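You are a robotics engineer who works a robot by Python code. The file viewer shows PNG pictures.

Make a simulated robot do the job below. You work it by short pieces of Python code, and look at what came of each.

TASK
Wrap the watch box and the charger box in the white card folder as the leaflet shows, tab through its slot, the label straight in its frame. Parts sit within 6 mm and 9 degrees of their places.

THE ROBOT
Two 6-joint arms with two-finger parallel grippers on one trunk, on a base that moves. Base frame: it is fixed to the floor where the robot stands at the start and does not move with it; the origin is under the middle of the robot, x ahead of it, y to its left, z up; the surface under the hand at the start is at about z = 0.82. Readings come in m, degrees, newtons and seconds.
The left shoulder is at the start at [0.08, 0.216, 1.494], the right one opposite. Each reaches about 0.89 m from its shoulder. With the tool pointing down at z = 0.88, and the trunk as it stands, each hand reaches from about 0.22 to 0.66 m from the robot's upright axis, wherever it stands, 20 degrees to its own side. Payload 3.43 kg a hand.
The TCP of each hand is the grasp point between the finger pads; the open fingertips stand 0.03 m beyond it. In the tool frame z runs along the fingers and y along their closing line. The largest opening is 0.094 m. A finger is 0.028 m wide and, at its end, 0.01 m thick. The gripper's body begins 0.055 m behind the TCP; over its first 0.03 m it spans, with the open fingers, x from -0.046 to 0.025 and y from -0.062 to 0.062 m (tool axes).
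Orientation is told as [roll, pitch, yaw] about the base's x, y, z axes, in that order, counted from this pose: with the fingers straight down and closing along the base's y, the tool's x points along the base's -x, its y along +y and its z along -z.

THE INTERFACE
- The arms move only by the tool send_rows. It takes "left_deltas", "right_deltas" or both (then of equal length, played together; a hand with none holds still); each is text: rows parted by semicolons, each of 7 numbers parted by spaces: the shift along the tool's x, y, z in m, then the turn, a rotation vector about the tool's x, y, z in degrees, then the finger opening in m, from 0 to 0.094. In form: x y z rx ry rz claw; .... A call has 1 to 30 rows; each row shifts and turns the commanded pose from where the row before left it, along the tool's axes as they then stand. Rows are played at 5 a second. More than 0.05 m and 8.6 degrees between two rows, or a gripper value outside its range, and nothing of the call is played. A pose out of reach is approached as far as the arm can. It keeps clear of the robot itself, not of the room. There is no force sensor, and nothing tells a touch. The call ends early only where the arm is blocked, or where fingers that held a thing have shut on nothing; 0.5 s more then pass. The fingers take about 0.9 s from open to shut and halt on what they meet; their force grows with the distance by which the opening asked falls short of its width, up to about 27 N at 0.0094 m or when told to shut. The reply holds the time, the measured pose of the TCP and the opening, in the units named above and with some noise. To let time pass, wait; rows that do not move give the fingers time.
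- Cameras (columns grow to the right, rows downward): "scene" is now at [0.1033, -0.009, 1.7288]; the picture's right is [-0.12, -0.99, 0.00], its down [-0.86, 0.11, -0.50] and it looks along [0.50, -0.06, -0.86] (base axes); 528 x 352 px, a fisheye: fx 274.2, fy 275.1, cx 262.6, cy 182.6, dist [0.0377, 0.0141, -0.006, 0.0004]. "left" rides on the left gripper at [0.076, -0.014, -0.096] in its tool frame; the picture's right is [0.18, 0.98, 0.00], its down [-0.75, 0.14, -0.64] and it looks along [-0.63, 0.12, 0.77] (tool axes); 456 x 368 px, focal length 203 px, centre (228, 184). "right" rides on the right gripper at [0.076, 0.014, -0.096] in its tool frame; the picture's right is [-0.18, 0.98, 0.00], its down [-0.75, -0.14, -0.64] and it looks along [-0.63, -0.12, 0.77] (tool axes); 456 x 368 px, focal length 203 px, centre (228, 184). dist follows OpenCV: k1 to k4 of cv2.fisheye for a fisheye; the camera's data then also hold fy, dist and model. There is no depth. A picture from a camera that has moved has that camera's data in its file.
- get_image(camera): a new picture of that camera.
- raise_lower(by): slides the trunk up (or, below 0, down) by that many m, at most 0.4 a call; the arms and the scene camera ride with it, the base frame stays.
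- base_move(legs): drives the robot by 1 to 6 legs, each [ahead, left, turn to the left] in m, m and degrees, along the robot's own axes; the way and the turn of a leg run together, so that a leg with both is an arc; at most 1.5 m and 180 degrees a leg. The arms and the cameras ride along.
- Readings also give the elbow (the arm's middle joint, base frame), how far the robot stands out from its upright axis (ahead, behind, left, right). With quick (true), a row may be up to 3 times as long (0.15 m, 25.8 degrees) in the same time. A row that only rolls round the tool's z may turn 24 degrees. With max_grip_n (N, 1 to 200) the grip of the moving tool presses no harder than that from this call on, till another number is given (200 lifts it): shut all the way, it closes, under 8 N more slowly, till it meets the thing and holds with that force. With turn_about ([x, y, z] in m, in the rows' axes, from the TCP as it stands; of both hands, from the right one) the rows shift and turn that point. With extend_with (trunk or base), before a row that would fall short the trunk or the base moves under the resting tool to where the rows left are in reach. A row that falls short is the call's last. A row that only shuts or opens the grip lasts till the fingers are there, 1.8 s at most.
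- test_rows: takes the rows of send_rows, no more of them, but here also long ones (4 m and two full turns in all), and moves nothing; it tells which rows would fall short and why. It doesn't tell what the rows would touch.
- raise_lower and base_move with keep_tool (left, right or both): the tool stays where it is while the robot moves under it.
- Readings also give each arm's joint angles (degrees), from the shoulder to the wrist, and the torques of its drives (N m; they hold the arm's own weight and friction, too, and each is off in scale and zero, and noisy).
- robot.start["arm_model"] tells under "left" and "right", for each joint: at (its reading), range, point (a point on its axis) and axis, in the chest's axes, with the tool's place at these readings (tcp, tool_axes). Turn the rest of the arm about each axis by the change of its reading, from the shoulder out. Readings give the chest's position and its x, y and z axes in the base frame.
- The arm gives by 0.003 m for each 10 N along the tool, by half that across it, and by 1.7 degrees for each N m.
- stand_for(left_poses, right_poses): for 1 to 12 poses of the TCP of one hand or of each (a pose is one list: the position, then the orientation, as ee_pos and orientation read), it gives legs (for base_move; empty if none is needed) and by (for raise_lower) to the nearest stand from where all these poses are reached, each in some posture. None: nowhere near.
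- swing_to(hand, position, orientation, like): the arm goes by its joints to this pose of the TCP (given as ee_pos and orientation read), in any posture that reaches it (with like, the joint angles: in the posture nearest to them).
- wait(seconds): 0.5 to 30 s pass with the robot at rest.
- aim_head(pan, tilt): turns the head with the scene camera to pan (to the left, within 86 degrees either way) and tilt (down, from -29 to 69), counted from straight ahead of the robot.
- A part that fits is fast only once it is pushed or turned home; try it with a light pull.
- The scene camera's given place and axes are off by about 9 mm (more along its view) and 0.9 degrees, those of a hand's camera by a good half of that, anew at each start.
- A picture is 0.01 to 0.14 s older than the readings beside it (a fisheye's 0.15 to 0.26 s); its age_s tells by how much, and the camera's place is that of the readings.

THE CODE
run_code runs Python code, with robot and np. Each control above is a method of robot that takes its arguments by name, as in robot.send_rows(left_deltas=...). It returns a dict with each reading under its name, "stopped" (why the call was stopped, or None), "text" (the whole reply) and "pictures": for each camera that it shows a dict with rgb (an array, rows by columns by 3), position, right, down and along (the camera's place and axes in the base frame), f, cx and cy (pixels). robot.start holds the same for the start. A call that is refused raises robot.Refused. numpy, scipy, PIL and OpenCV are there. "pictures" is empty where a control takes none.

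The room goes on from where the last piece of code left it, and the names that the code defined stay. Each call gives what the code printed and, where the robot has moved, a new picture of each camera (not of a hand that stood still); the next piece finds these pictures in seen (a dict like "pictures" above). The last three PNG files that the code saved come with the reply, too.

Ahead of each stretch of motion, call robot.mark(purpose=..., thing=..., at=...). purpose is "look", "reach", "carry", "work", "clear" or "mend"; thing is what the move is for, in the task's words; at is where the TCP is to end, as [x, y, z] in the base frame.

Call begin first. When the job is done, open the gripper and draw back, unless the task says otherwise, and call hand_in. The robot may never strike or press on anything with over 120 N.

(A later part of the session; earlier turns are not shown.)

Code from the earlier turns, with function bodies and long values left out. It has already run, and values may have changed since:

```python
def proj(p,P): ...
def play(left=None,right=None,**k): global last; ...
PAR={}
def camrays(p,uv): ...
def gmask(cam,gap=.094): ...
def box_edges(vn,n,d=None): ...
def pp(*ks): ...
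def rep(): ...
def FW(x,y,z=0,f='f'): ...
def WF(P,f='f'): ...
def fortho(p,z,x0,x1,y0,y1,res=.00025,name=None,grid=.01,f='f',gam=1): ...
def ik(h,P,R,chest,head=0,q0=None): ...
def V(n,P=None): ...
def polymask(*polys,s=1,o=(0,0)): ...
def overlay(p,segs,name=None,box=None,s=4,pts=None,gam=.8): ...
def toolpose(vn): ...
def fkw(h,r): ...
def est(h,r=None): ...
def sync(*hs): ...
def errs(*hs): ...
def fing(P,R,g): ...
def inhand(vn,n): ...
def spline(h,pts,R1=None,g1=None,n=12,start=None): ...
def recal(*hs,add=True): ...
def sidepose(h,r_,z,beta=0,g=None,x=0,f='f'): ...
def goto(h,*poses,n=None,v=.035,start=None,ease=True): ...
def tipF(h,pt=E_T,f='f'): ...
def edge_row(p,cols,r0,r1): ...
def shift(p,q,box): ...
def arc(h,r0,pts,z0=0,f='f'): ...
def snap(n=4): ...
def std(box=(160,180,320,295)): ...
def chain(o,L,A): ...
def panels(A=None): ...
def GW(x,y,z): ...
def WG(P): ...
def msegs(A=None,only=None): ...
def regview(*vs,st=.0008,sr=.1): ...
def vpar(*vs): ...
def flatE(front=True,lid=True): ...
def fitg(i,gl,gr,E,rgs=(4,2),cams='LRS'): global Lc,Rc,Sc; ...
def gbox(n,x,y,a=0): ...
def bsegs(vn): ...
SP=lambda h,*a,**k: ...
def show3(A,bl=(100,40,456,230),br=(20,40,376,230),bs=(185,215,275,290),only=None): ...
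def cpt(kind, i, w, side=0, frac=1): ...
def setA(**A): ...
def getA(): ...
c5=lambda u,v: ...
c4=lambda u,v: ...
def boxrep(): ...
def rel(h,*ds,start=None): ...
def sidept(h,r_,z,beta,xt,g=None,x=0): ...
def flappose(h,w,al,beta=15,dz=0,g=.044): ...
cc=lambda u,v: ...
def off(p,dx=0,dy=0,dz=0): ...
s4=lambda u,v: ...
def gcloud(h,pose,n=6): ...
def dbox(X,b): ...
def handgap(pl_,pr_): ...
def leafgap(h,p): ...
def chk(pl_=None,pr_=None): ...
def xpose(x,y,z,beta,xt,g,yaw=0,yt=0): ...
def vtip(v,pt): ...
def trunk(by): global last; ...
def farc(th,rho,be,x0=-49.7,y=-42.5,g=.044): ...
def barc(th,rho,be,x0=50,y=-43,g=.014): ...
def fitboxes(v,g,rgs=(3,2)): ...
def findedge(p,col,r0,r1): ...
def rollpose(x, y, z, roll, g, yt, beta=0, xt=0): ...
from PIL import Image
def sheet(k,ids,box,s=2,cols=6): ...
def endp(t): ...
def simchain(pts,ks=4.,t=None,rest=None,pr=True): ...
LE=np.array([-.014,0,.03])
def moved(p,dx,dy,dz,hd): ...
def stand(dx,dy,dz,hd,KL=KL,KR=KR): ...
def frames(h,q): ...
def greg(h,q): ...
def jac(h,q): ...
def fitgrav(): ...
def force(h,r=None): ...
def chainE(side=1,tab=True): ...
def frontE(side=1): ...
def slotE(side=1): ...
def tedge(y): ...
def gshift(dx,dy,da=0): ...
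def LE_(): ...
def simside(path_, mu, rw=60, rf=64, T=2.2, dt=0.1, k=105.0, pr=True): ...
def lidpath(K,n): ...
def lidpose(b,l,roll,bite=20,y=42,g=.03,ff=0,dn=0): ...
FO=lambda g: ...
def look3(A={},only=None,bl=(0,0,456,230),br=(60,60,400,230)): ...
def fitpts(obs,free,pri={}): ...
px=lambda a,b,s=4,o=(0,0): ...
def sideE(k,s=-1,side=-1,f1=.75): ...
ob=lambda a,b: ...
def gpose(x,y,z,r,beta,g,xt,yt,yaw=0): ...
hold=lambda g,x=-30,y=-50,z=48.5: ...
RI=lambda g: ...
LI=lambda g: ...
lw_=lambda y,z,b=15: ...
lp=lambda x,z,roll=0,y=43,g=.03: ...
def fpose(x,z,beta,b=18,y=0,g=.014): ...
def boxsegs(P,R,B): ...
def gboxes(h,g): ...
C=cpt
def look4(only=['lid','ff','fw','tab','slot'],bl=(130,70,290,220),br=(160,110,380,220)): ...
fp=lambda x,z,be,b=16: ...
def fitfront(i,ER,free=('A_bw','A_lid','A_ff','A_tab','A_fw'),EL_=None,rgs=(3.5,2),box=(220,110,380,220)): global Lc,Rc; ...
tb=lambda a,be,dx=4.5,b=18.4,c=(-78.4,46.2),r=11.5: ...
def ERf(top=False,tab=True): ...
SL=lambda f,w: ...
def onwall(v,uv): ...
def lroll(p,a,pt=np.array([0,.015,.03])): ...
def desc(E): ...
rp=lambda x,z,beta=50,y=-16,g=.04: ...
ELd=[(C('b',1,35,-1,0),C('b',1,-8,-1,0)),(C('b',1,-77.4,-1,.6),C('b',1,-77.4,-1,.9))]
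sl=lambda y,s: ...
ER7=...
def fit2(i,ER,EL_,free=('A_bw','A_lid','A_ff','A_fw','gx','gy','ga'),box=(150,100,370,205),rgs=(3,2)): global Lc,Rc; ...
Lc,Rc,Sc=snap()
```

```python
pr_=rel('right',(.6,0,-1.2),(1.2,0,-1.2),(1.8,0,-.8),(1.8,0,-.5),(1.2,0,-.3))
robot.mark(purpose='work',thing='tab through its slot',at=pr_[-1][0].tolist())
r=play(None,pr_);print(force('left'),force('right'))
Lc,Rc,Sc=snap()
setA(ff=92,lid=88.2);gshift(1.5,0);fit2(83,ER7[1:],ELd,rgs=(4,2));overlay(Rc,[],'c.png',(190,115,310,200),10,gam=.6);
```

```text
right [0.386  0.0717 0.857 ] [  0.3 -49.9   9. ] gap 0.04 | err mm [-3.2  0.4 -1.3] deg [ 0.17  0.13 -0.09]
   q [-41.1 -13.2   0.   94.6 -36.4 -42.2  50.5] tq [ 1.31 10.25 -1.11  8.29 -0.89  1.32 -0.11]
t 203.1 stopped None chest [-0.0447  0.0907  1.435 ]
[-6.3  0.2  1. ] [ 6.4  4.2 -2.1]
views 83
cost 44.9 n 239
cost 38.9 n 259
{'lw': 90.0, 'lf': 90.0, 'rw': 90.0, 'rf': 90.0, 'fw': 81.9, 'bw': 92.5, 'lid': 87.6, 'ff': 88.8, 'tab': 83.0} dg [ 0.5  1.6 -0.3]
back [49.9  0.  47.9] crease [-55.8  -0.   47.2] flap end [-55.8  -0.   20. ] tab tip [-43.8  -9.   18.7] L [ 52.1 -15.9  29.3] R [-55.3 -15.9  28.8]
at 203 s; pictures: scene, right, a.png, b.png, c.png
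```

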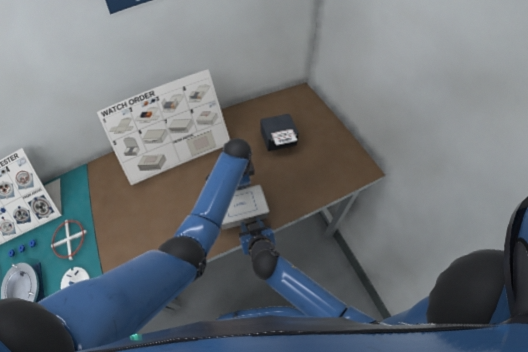

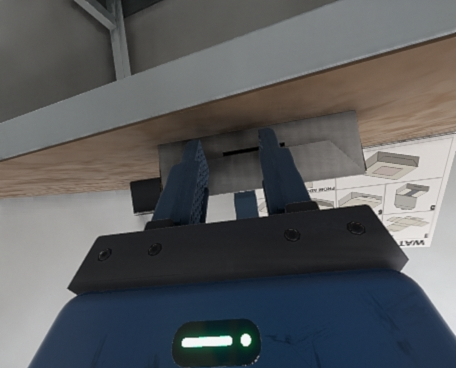

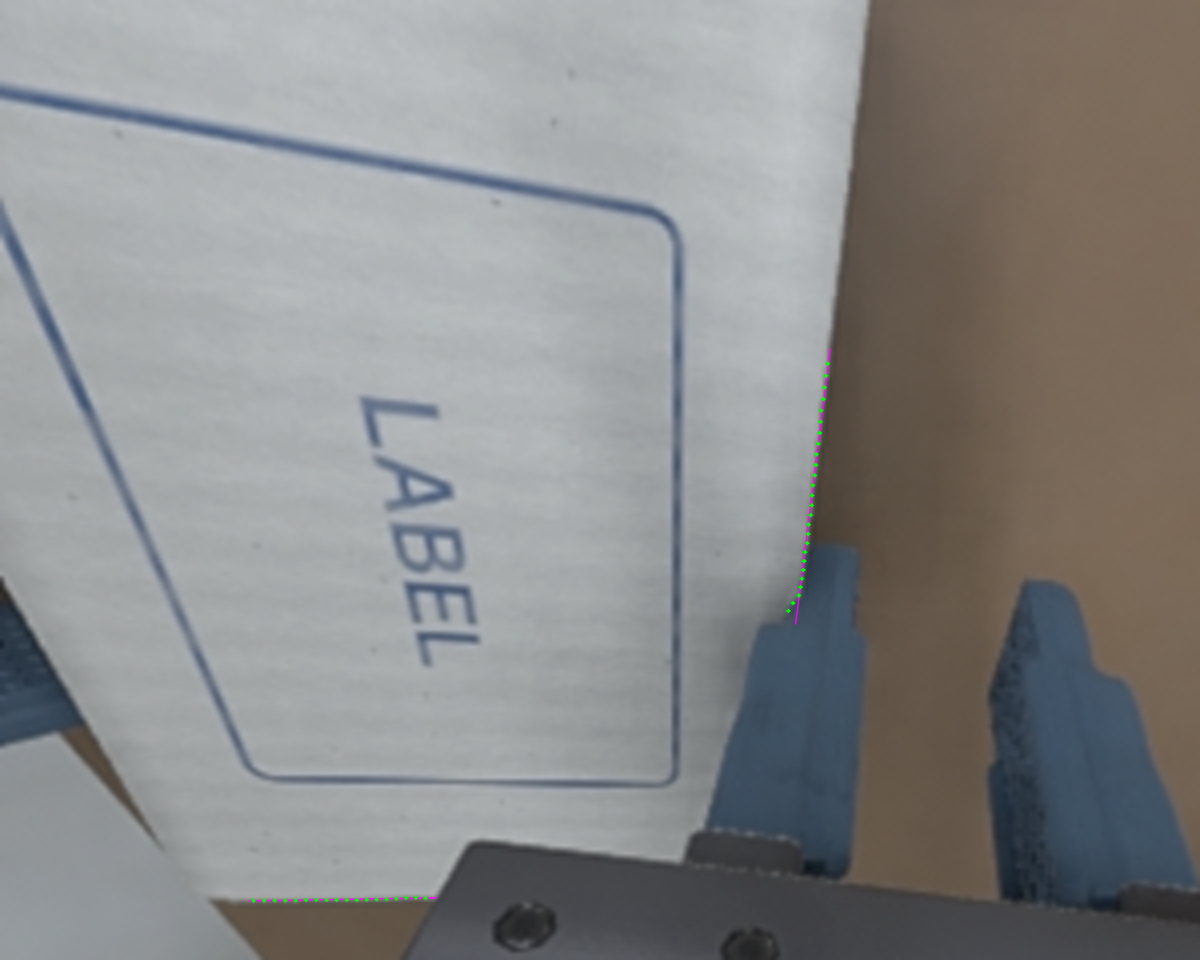

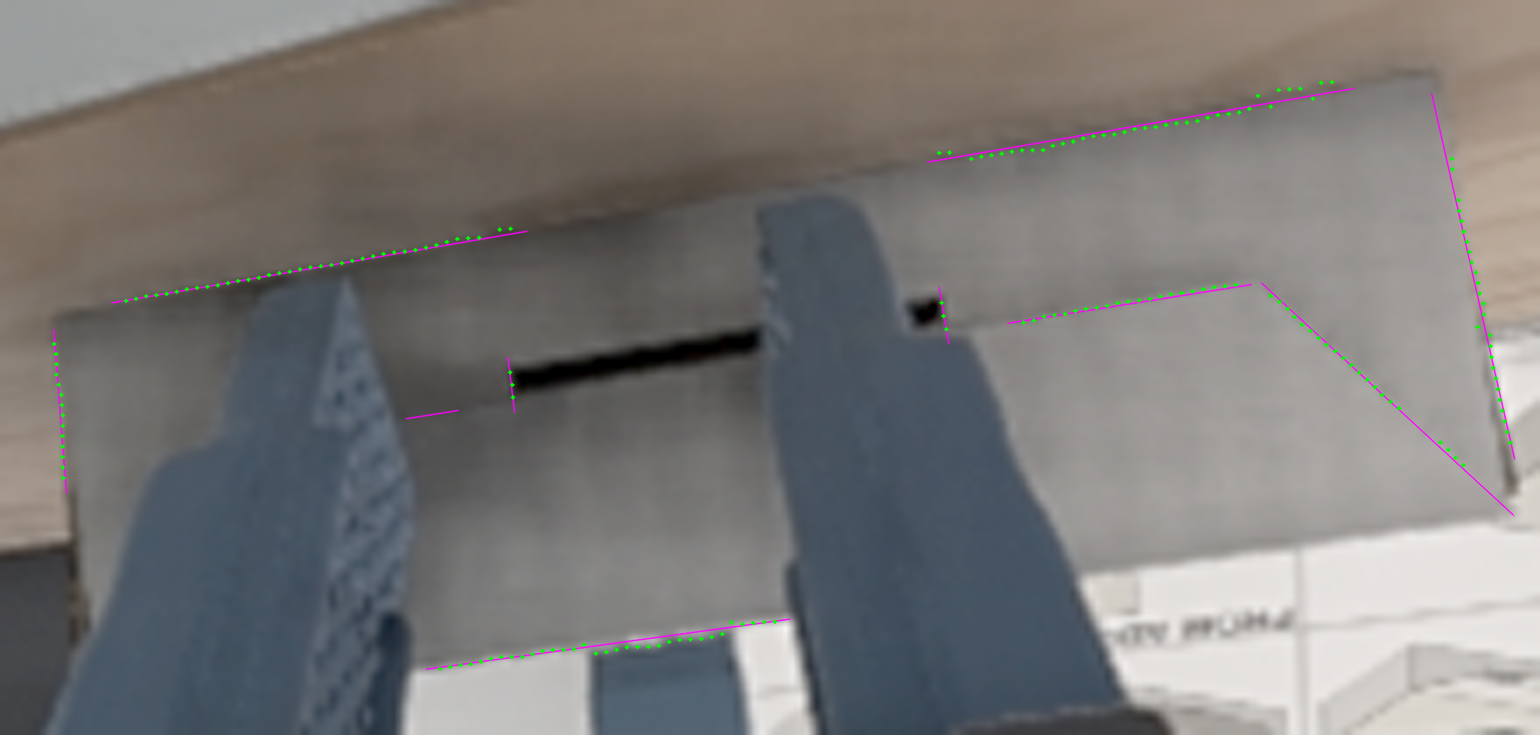

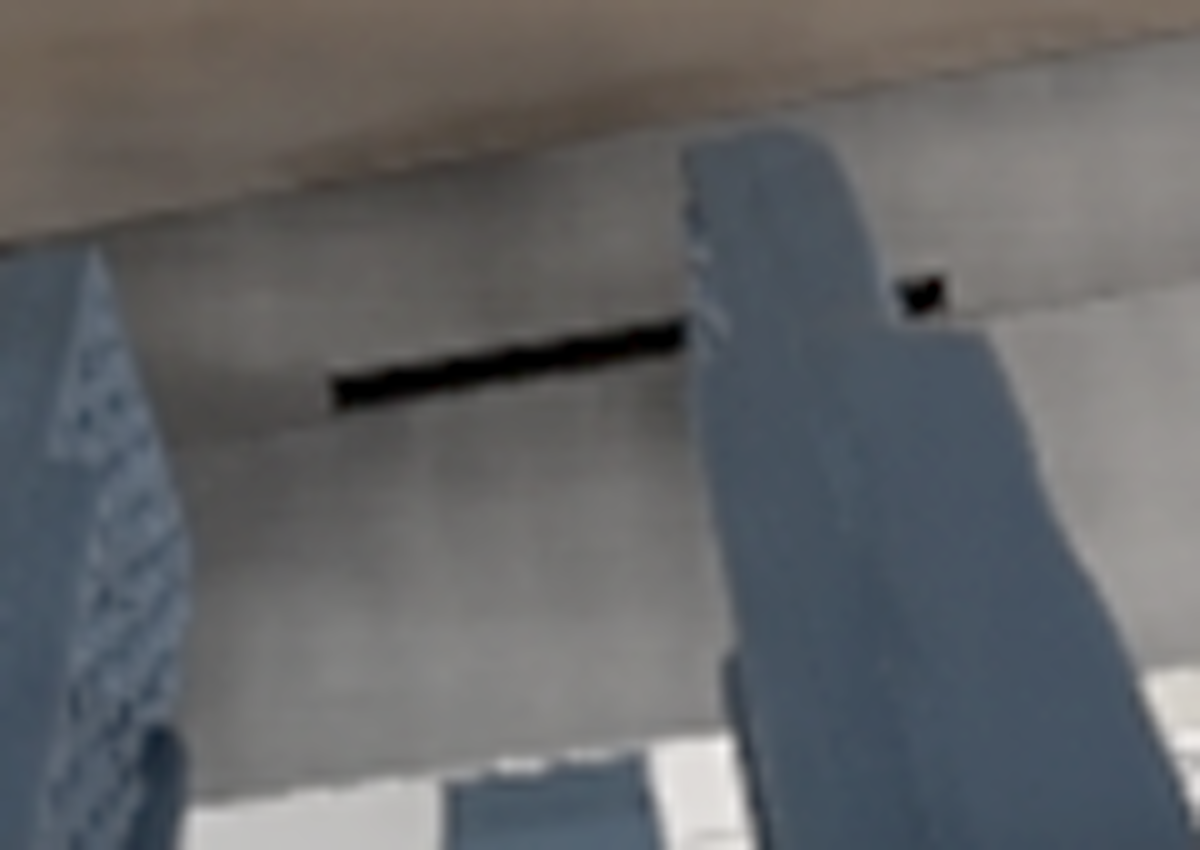

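```python
r=play(rel('left',(-.7,0,0),(-.8,0,0),(-.5,0,0)),rel('right',(1.2,0,0),(1.3,0,0),(1,0,0)));print(force('left'),force('right'))
last=robot.wait(seconds=8);print(force('left'),force('right'))
Lc,Rc,Sc=snap()
fit2(84,ER7[1:],ELd,rgs=(3,2));overlay(Rc,[],'c.png',(190,115,310,200),10,gam=.6);
```

```text
left [0.544  0.0946 0.8855] [ 10.6  -0.1 -80.8] gap 0.0284 | err mm [ 4.8 -2.3  1.2] deg [-0.   -0.61 -0.12]
   q [-24.4  27.7   0.   61.2  -5.9 -80.  -55.5] tq [-2.98 10.82  0.26  4.77  1.26 -1.74 -0.04]
right [0.387  0.0711 0.8568] [  0.3 -49.8   9.1] gap 0.04 | err mm [-5.7 -0.7 -1.5] deg [0.16 0.23 0.01]
   q [-40.8 -13.    0.   94.5 -36.  -42.   49.9] tq [ 3.65 13.24 -0.95  8.09 -1.24  1.74 -0.18]
t 204.0 stopped None chest [-0.0451  0.0906  1.434 ]
[-10.8  -0.4  -0.4] [17.9  4.  -7.7]
[-11.8   0.1  -0.9] [11.5  3.8 -3.4]
views 84
cost 66.9 n 240
cost 58.1 n 238
{'lw': 90.0, 'lf': 90.0, 'rw': 90.0, 'rf': 90.0, 'fw': 81.4, 'bw': 93.4, 'lid': 86.9, 'ff': 90.2, 'tab': 83.0} dg [ 1.4 -0.3 -0. ]
back [49.1  0.  47.9] crease [-56.5   0.   46.8] flap end [-55.8  -0.   19.5] tab tip [-43.8  -9.   18.6] L [ 51.6 -14.9  31.9] R [-55.4 -16.   28.3]
at 212 s; pictures: scene, a.png, b.png, c.png
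```

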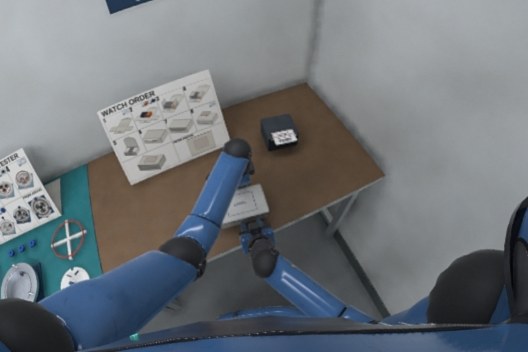

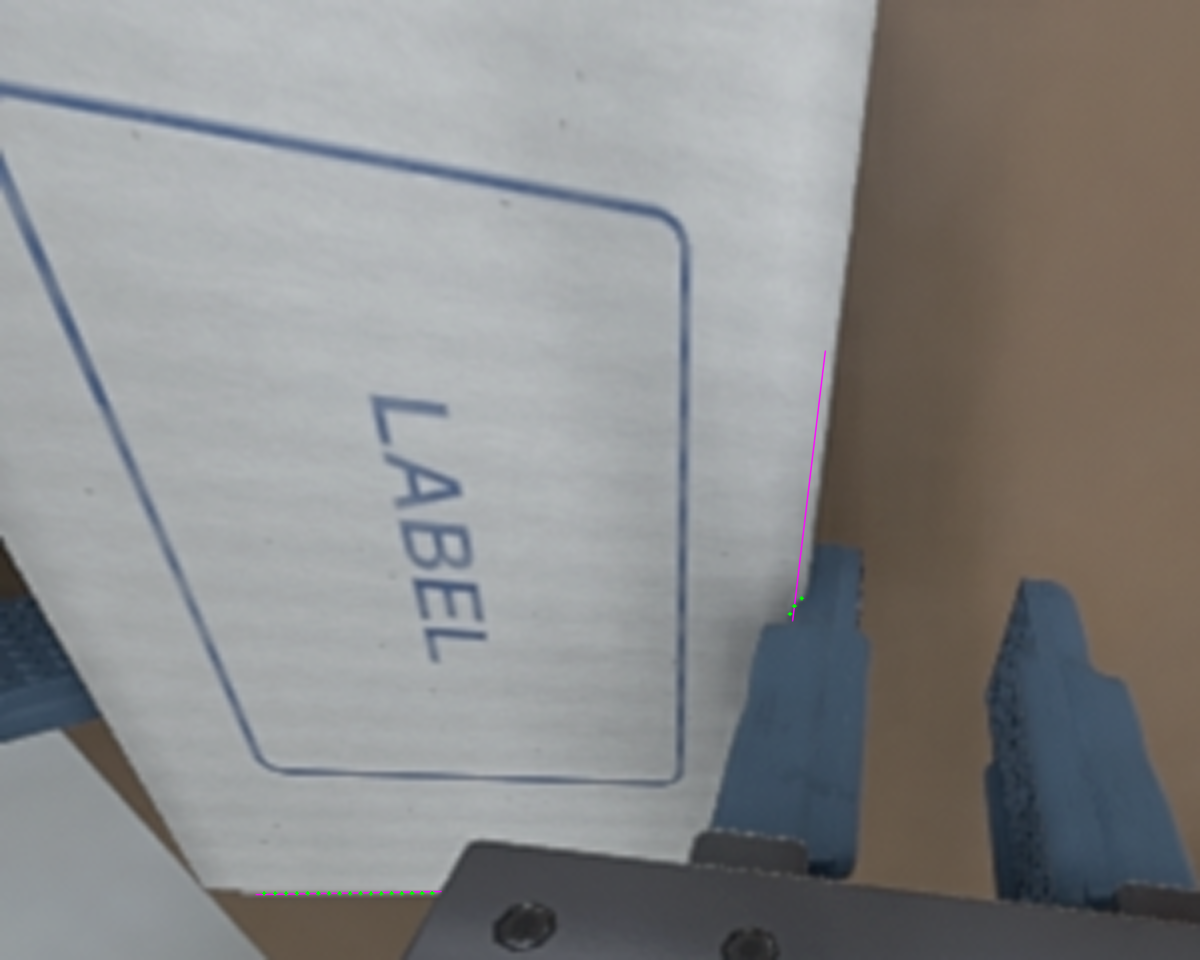

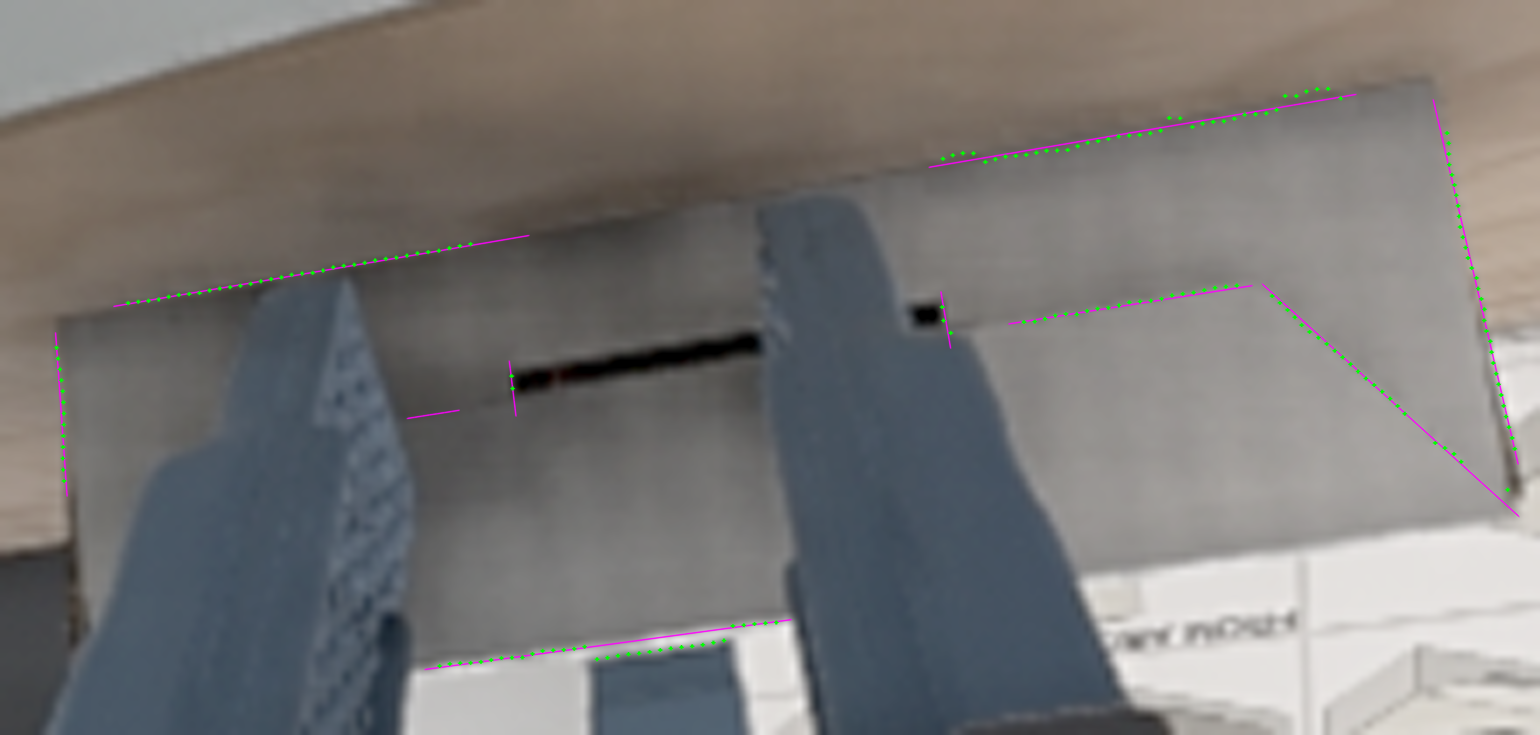

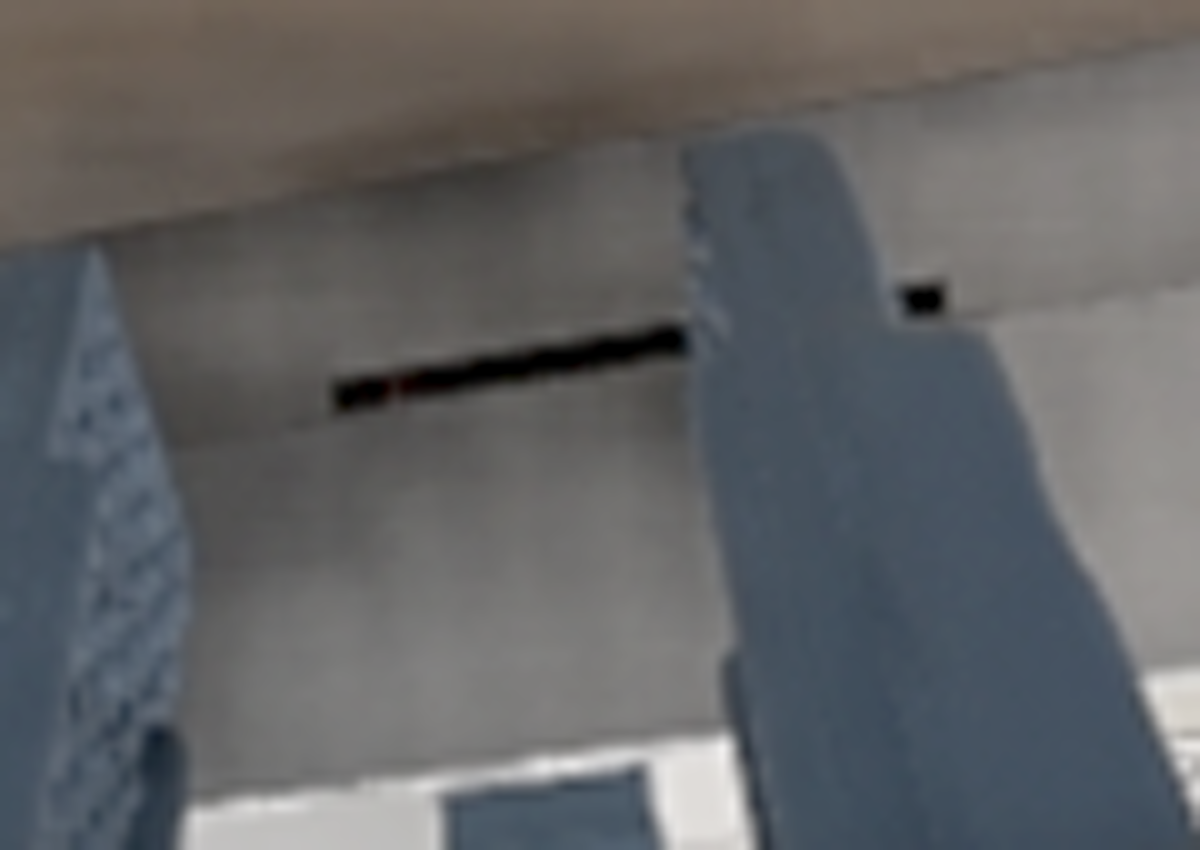

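```python
pl_=rel('left',*[(.7,0,0)]*6);pr_=rel('right',*[(-.9,0,0)]*6,*[(-1,0,.15)]*4)
robot.mark(purpose='clear',thing='front flap of the folder',at=pr_[-1][0].tolist())
r=play(pl_,pr_);print(force('left'),force('right'))
Lc,Rc,Sc=snap();print(tipF('left',FO(.03),'g'),tipF('right',LE,'g'))
overlay(Lc,[],'a.png',(0,0,300,240),4);overlay(Rc,[],'b.png',(150,100,370,205),7,gam=.6);overlay(Rc,[],'c.png',(190,115,310,200),10,gam=.6);
```

```text
left [0.5435 0.0959 0.8852] [ 10.1   0.1 -80.8] gap 0.0303 | err mm [ 0.1 -1.7  0.9] deg [ 0.11 -0.08 -0.12]
   q [-24.3  27.9   0.   60.7  -5.6 -80.3 -55.8] tq [ 0.18 16.53  0.2   7.58 -0.16  0.02 -0.06]
right [0.3823 0.0702 0.8585] [  0.3 -50.1   9.1] gap 0.0399 | err mm [-1.1 -0.2 -0.4] deg [ 0.21 -0.07  0.01]
   q [-41.7 -13.9   0.   95.3 -37.  -42.5  51.2] tq [ 0.48  5.67 -0.51  7.66 -0.4   0.83 -0.04]
t 215.0 stopped None chest [-0.0444  0.0895  1.4357]
[-1.4  0.5  2. ] [-2.8  4.3  0.4]
views 85
(array([ 50.2, -15.5,  31.2]), array([ 50.4, -13.7,  30. ])) (array([-61.6, -15.8,  29.8]), array([-60.5, -15.9,  29.9]))
at 215 s; pictures: scene, right, a.png, b.png, c.png
```

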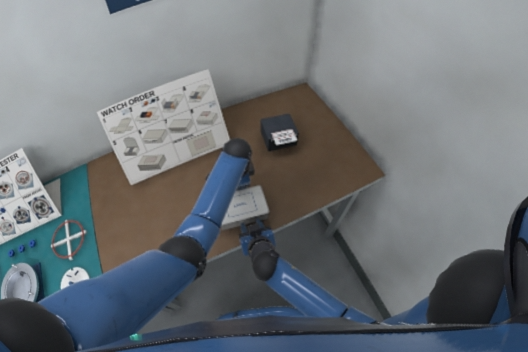

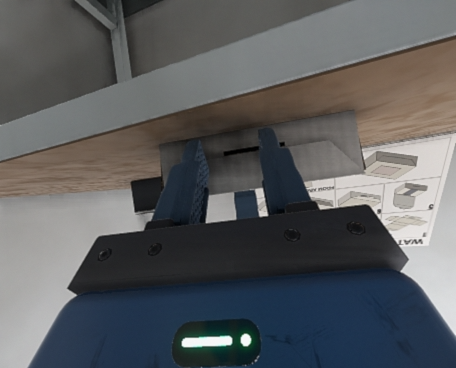

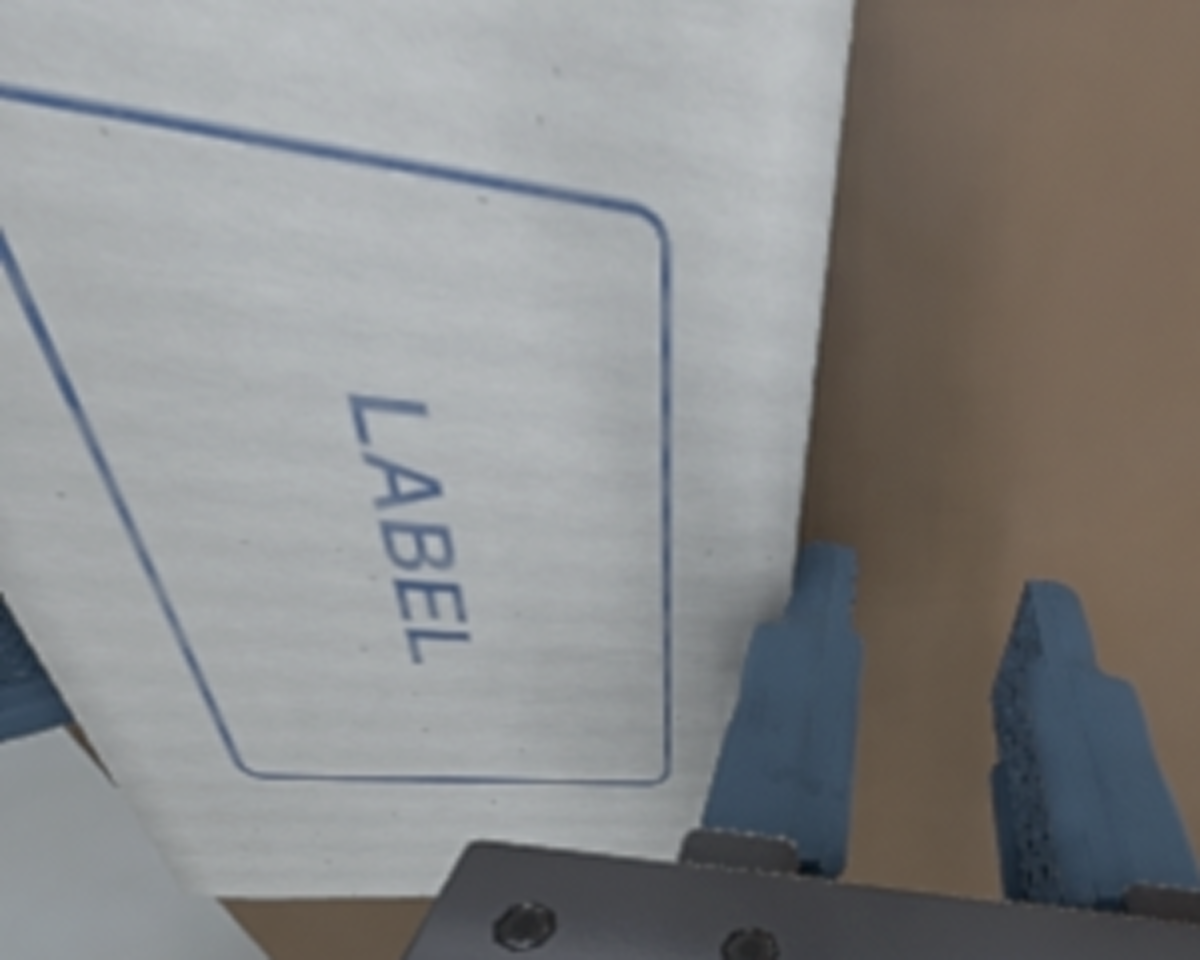

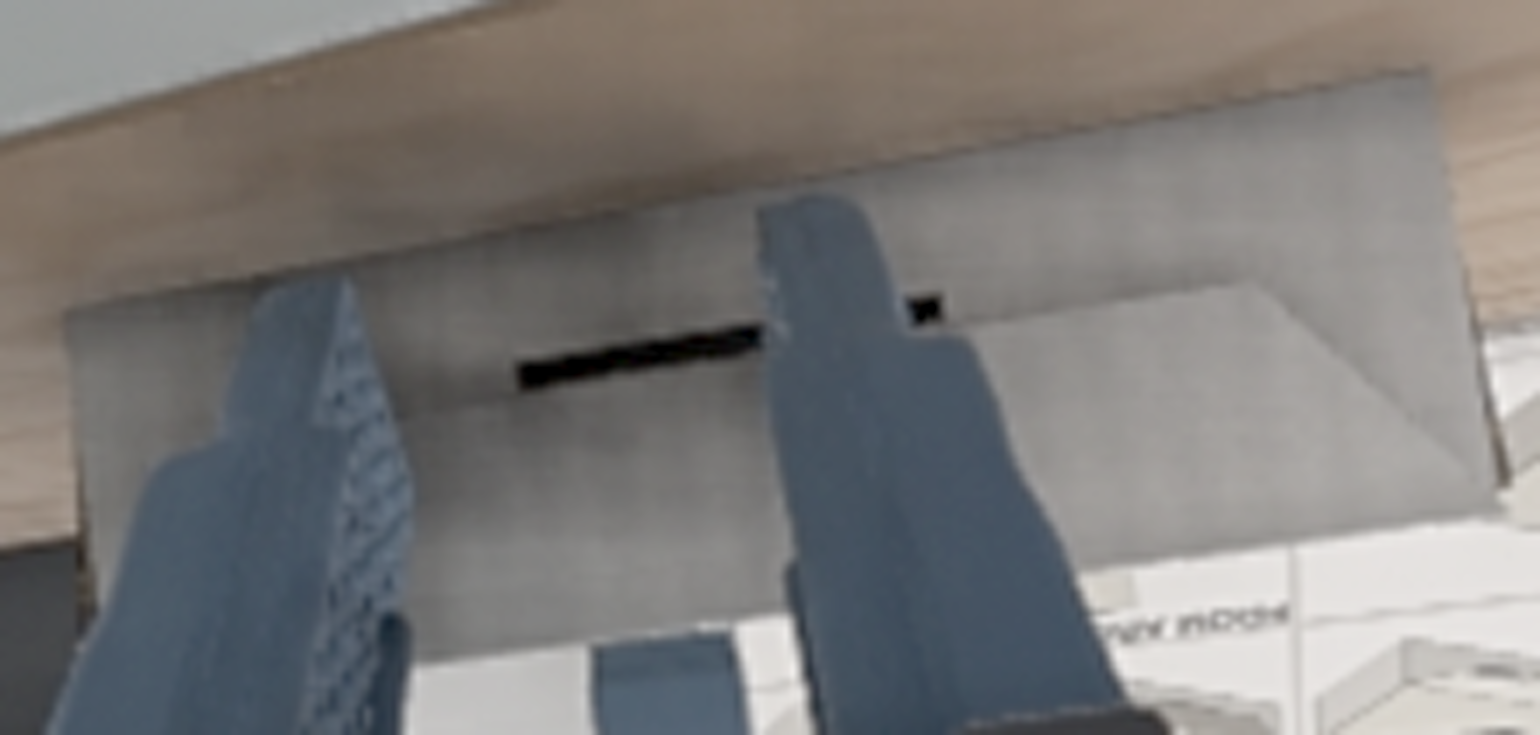

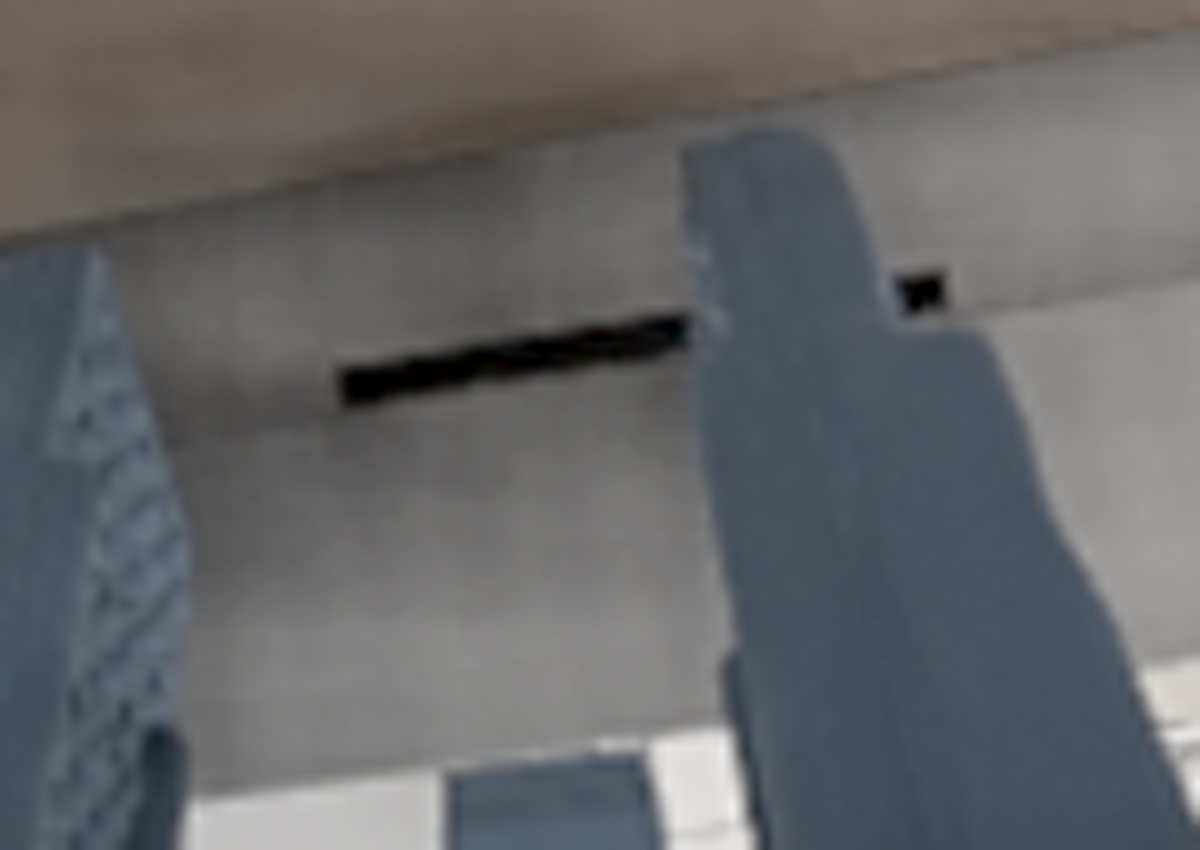

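```python
pr_=rel('right',(-1.5,0,0),(-2.5,0,.5),(-2,0,.5))
robot.mark(purpose='clear',thing='front flap of the folder',at=pr_[-1][0].tolist())
r=play(rel('left',(1.5,0,0),(2.5,0,0),(2,0,0)),pr_);print(force('left'),force('right'))
Lc,Rc,Sc=snap();print(tipF('left',FO(.03),'g'),tipF('right',LE,'g'))
overlay(Lc,[],'a.png',(0,0,300,240),4);overlay(Rc,[],'b.png',(150,100,370,205),7,gam=.6)
u=proj(Sc,GW(0,0,30));overlay(Sc,[],'c.png',(int(u[0])-50,int(u[1])-110,int(u[0])+80,int(u[1])+50),7);
```

```text
left [0.5496 0.096  0.8835] [ 10.    0.1 -80.8] gap 0.0303 | err mm [ 0.3 -2.5 -0.8] deg [ 0.1   0.02 -0.12]
   q [-23.9  29.    0.   58.8  -5.5 -79.6 -56. ] tq [ 0.16 17.01  0.14  7.59 -0.18  0.34 -0.02]
right [0.3774 0.0686 0.8591] [  0.3 -50.1   9. ] gap 0.0399 | err mm [-0.  -0.9 -0.8] deg [ 0.21 -0.07 -0.09]
   q [-42.4 -14.7   0.   96.1 -37.6 -42.9  52.1] tq [-0.01  5.02 -0.71  7.35 -0.51  0.71 -0.04]
t 216.0 stopped None chest [-0.0443  0.0894  1.4357]
[ 0.  -0.2  0.8] [-3.6  3.7  0.7]
views 86
(array([ 56.2, -16. ,  30.4]), array([ 56.4, -13.7,  30. ])) (array([-67.1, -16.8,  30.5]), array([-66.5, -15.9,  30.9]))
at 216 s; pictures: scene, right, left, a.png, b.png, c.png
```

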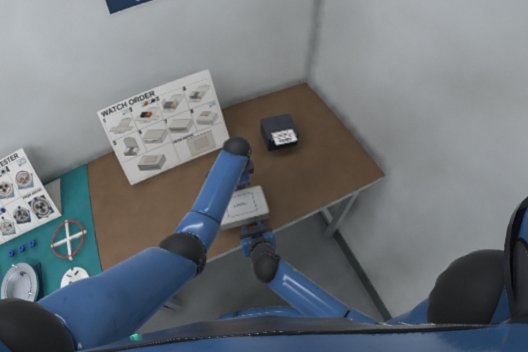

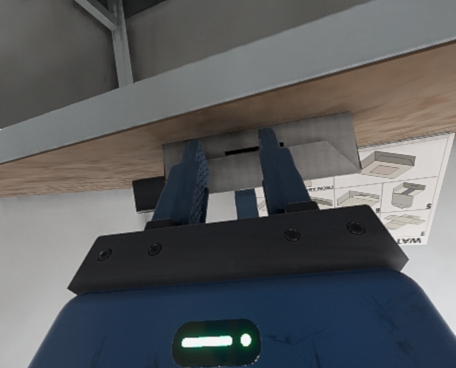

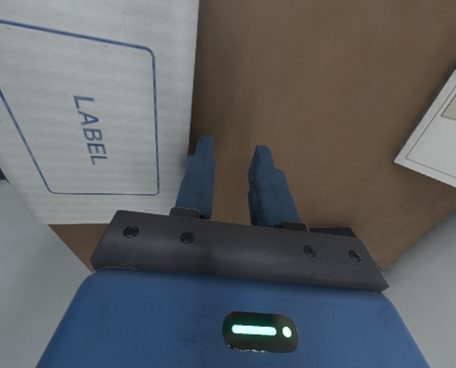

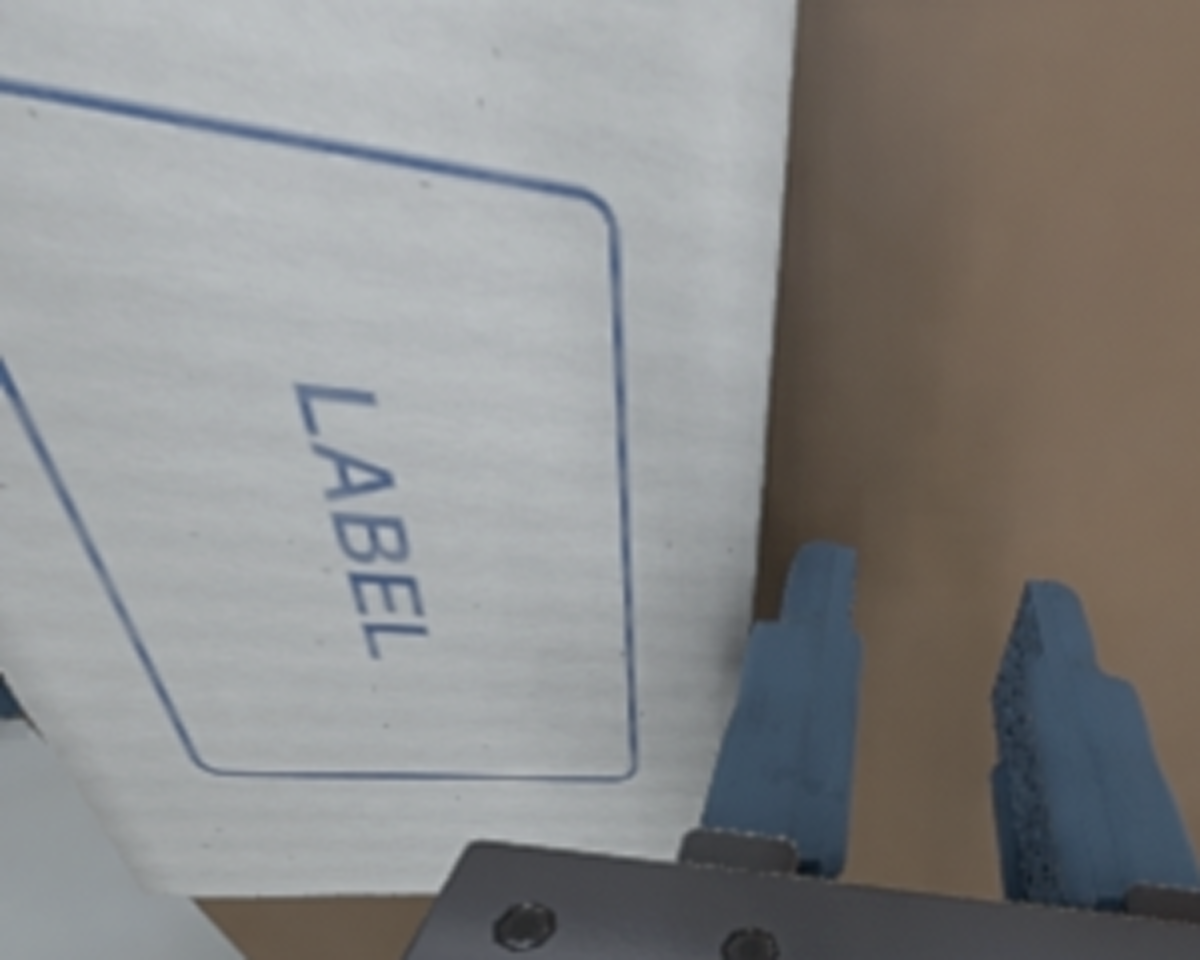

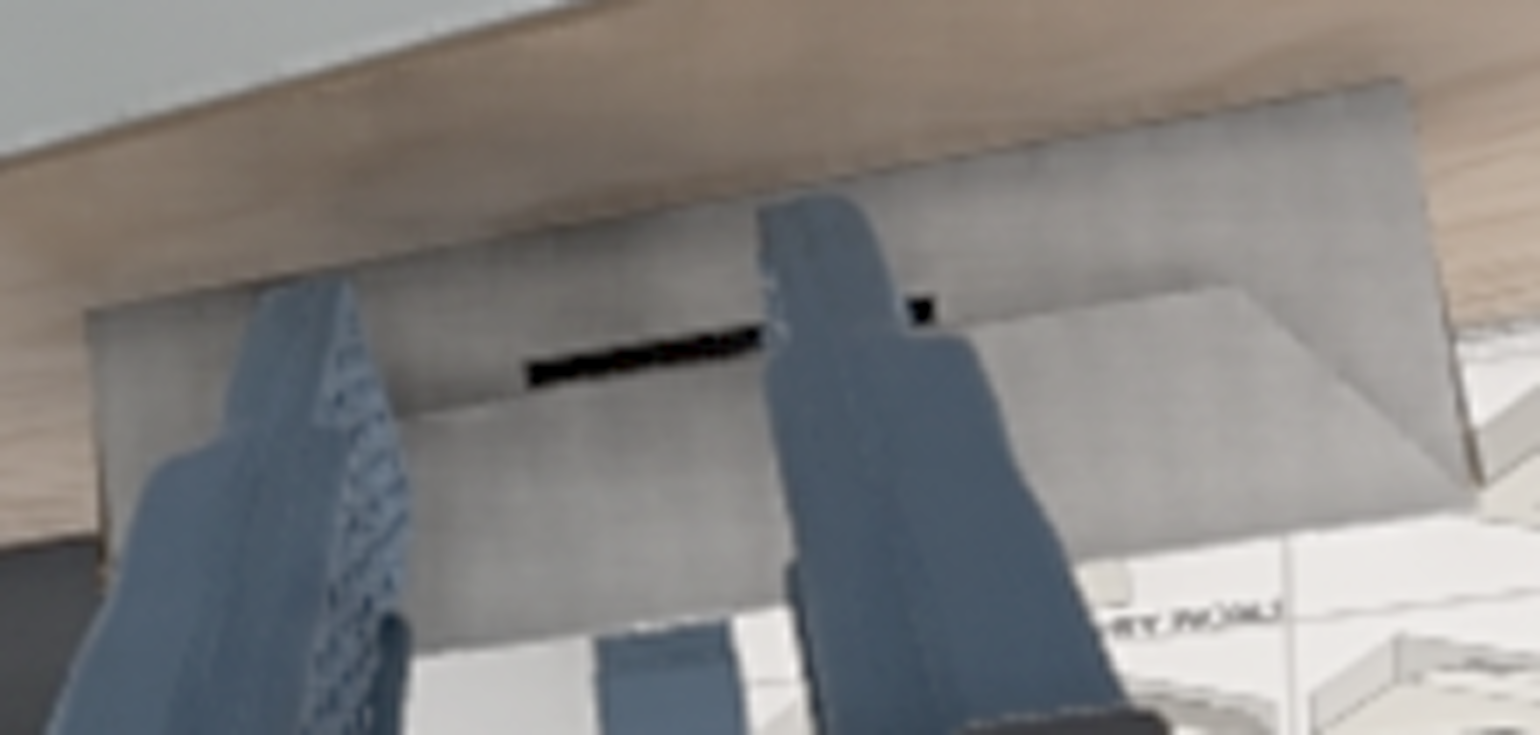

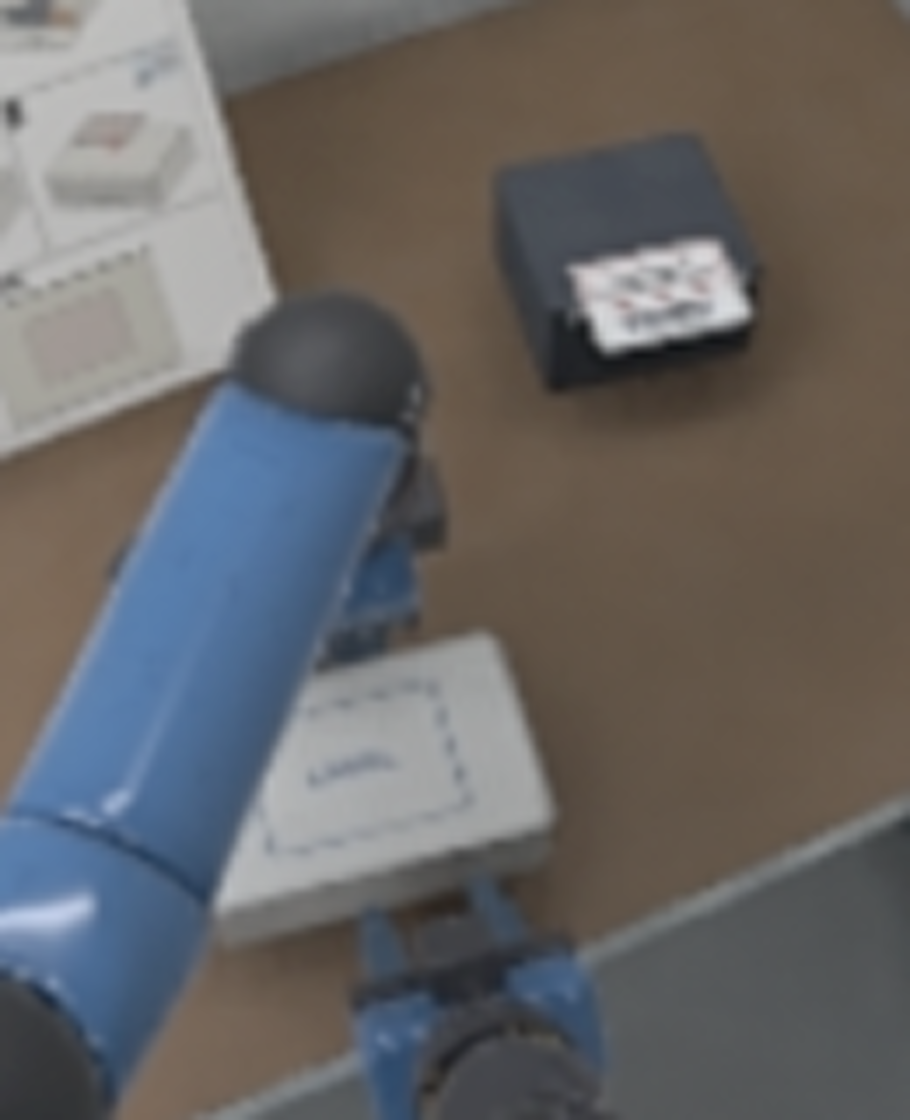

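```python
gshift(-4,0);setA(fw=89,bw=90,lid=90,ff=90)
ER8=[ER7[1],ER7[2],ER7[3],ER7[4],(sl(77.4,1),sl(77.4,14)),(sl(-77.4,1),sl(-77.4,14)),ER7[7],ER7[8],ER7[9],ER7[10],(C('b',1,30,-1),C('b',1,70,-1)),(sl(-22,14.5),sl(2,14.5))]
ELe=[(C('b',1,35,-1,0),C('b',1,0,-1,0)),(C('b',1,-77.4,-1,.5),C('b',1,-77.4,-1,.88))]
fit2(86,ER8,ELe,rgs=(6,3,2))
im=[overlay(Rc,[(C('r',0,-49.7,-1,0),C('r',0,-49.7,-1)),(C('l',0,-49.7,-1,0),C('l',0,-49.7,-1))] if k else [],None,b,10,gam=.6) for b in((150,125,180,205),(338,100,368,180)) for k in(0,1)]
Image.fromarray(np.hstack(im)).save('c.png');print(PAR['gx'],PAR['gy'],np.degrees(PAR['ga']))
```

```text
cost 114.9 n 283
cost 45.9 n 281
cost 44.0 n 281
{'lw': 90.0, 'lf': 90.0, 'rw': 90.0, 'rf': 90.0, 'fw': 92.7, 'bw': 89.4, 'lid': 90.8, 'ff': 88.8, 'tab': 83.0} dg [-1.5 -0.1  0.1]
back [52.5 -0.  47.9] crease [-53.2   0.   47.1] flap end [-53.2   0.   19.9] tab tip [-41.2  -9.   18.6] L [ 61.7 -15.8  30.2] R [-60.7 -16.7  29.9]
0.4669142414169348 0.09972606020979823 8.771331777063585
at 216 s; pictures: a.png, b.png, c.png
```

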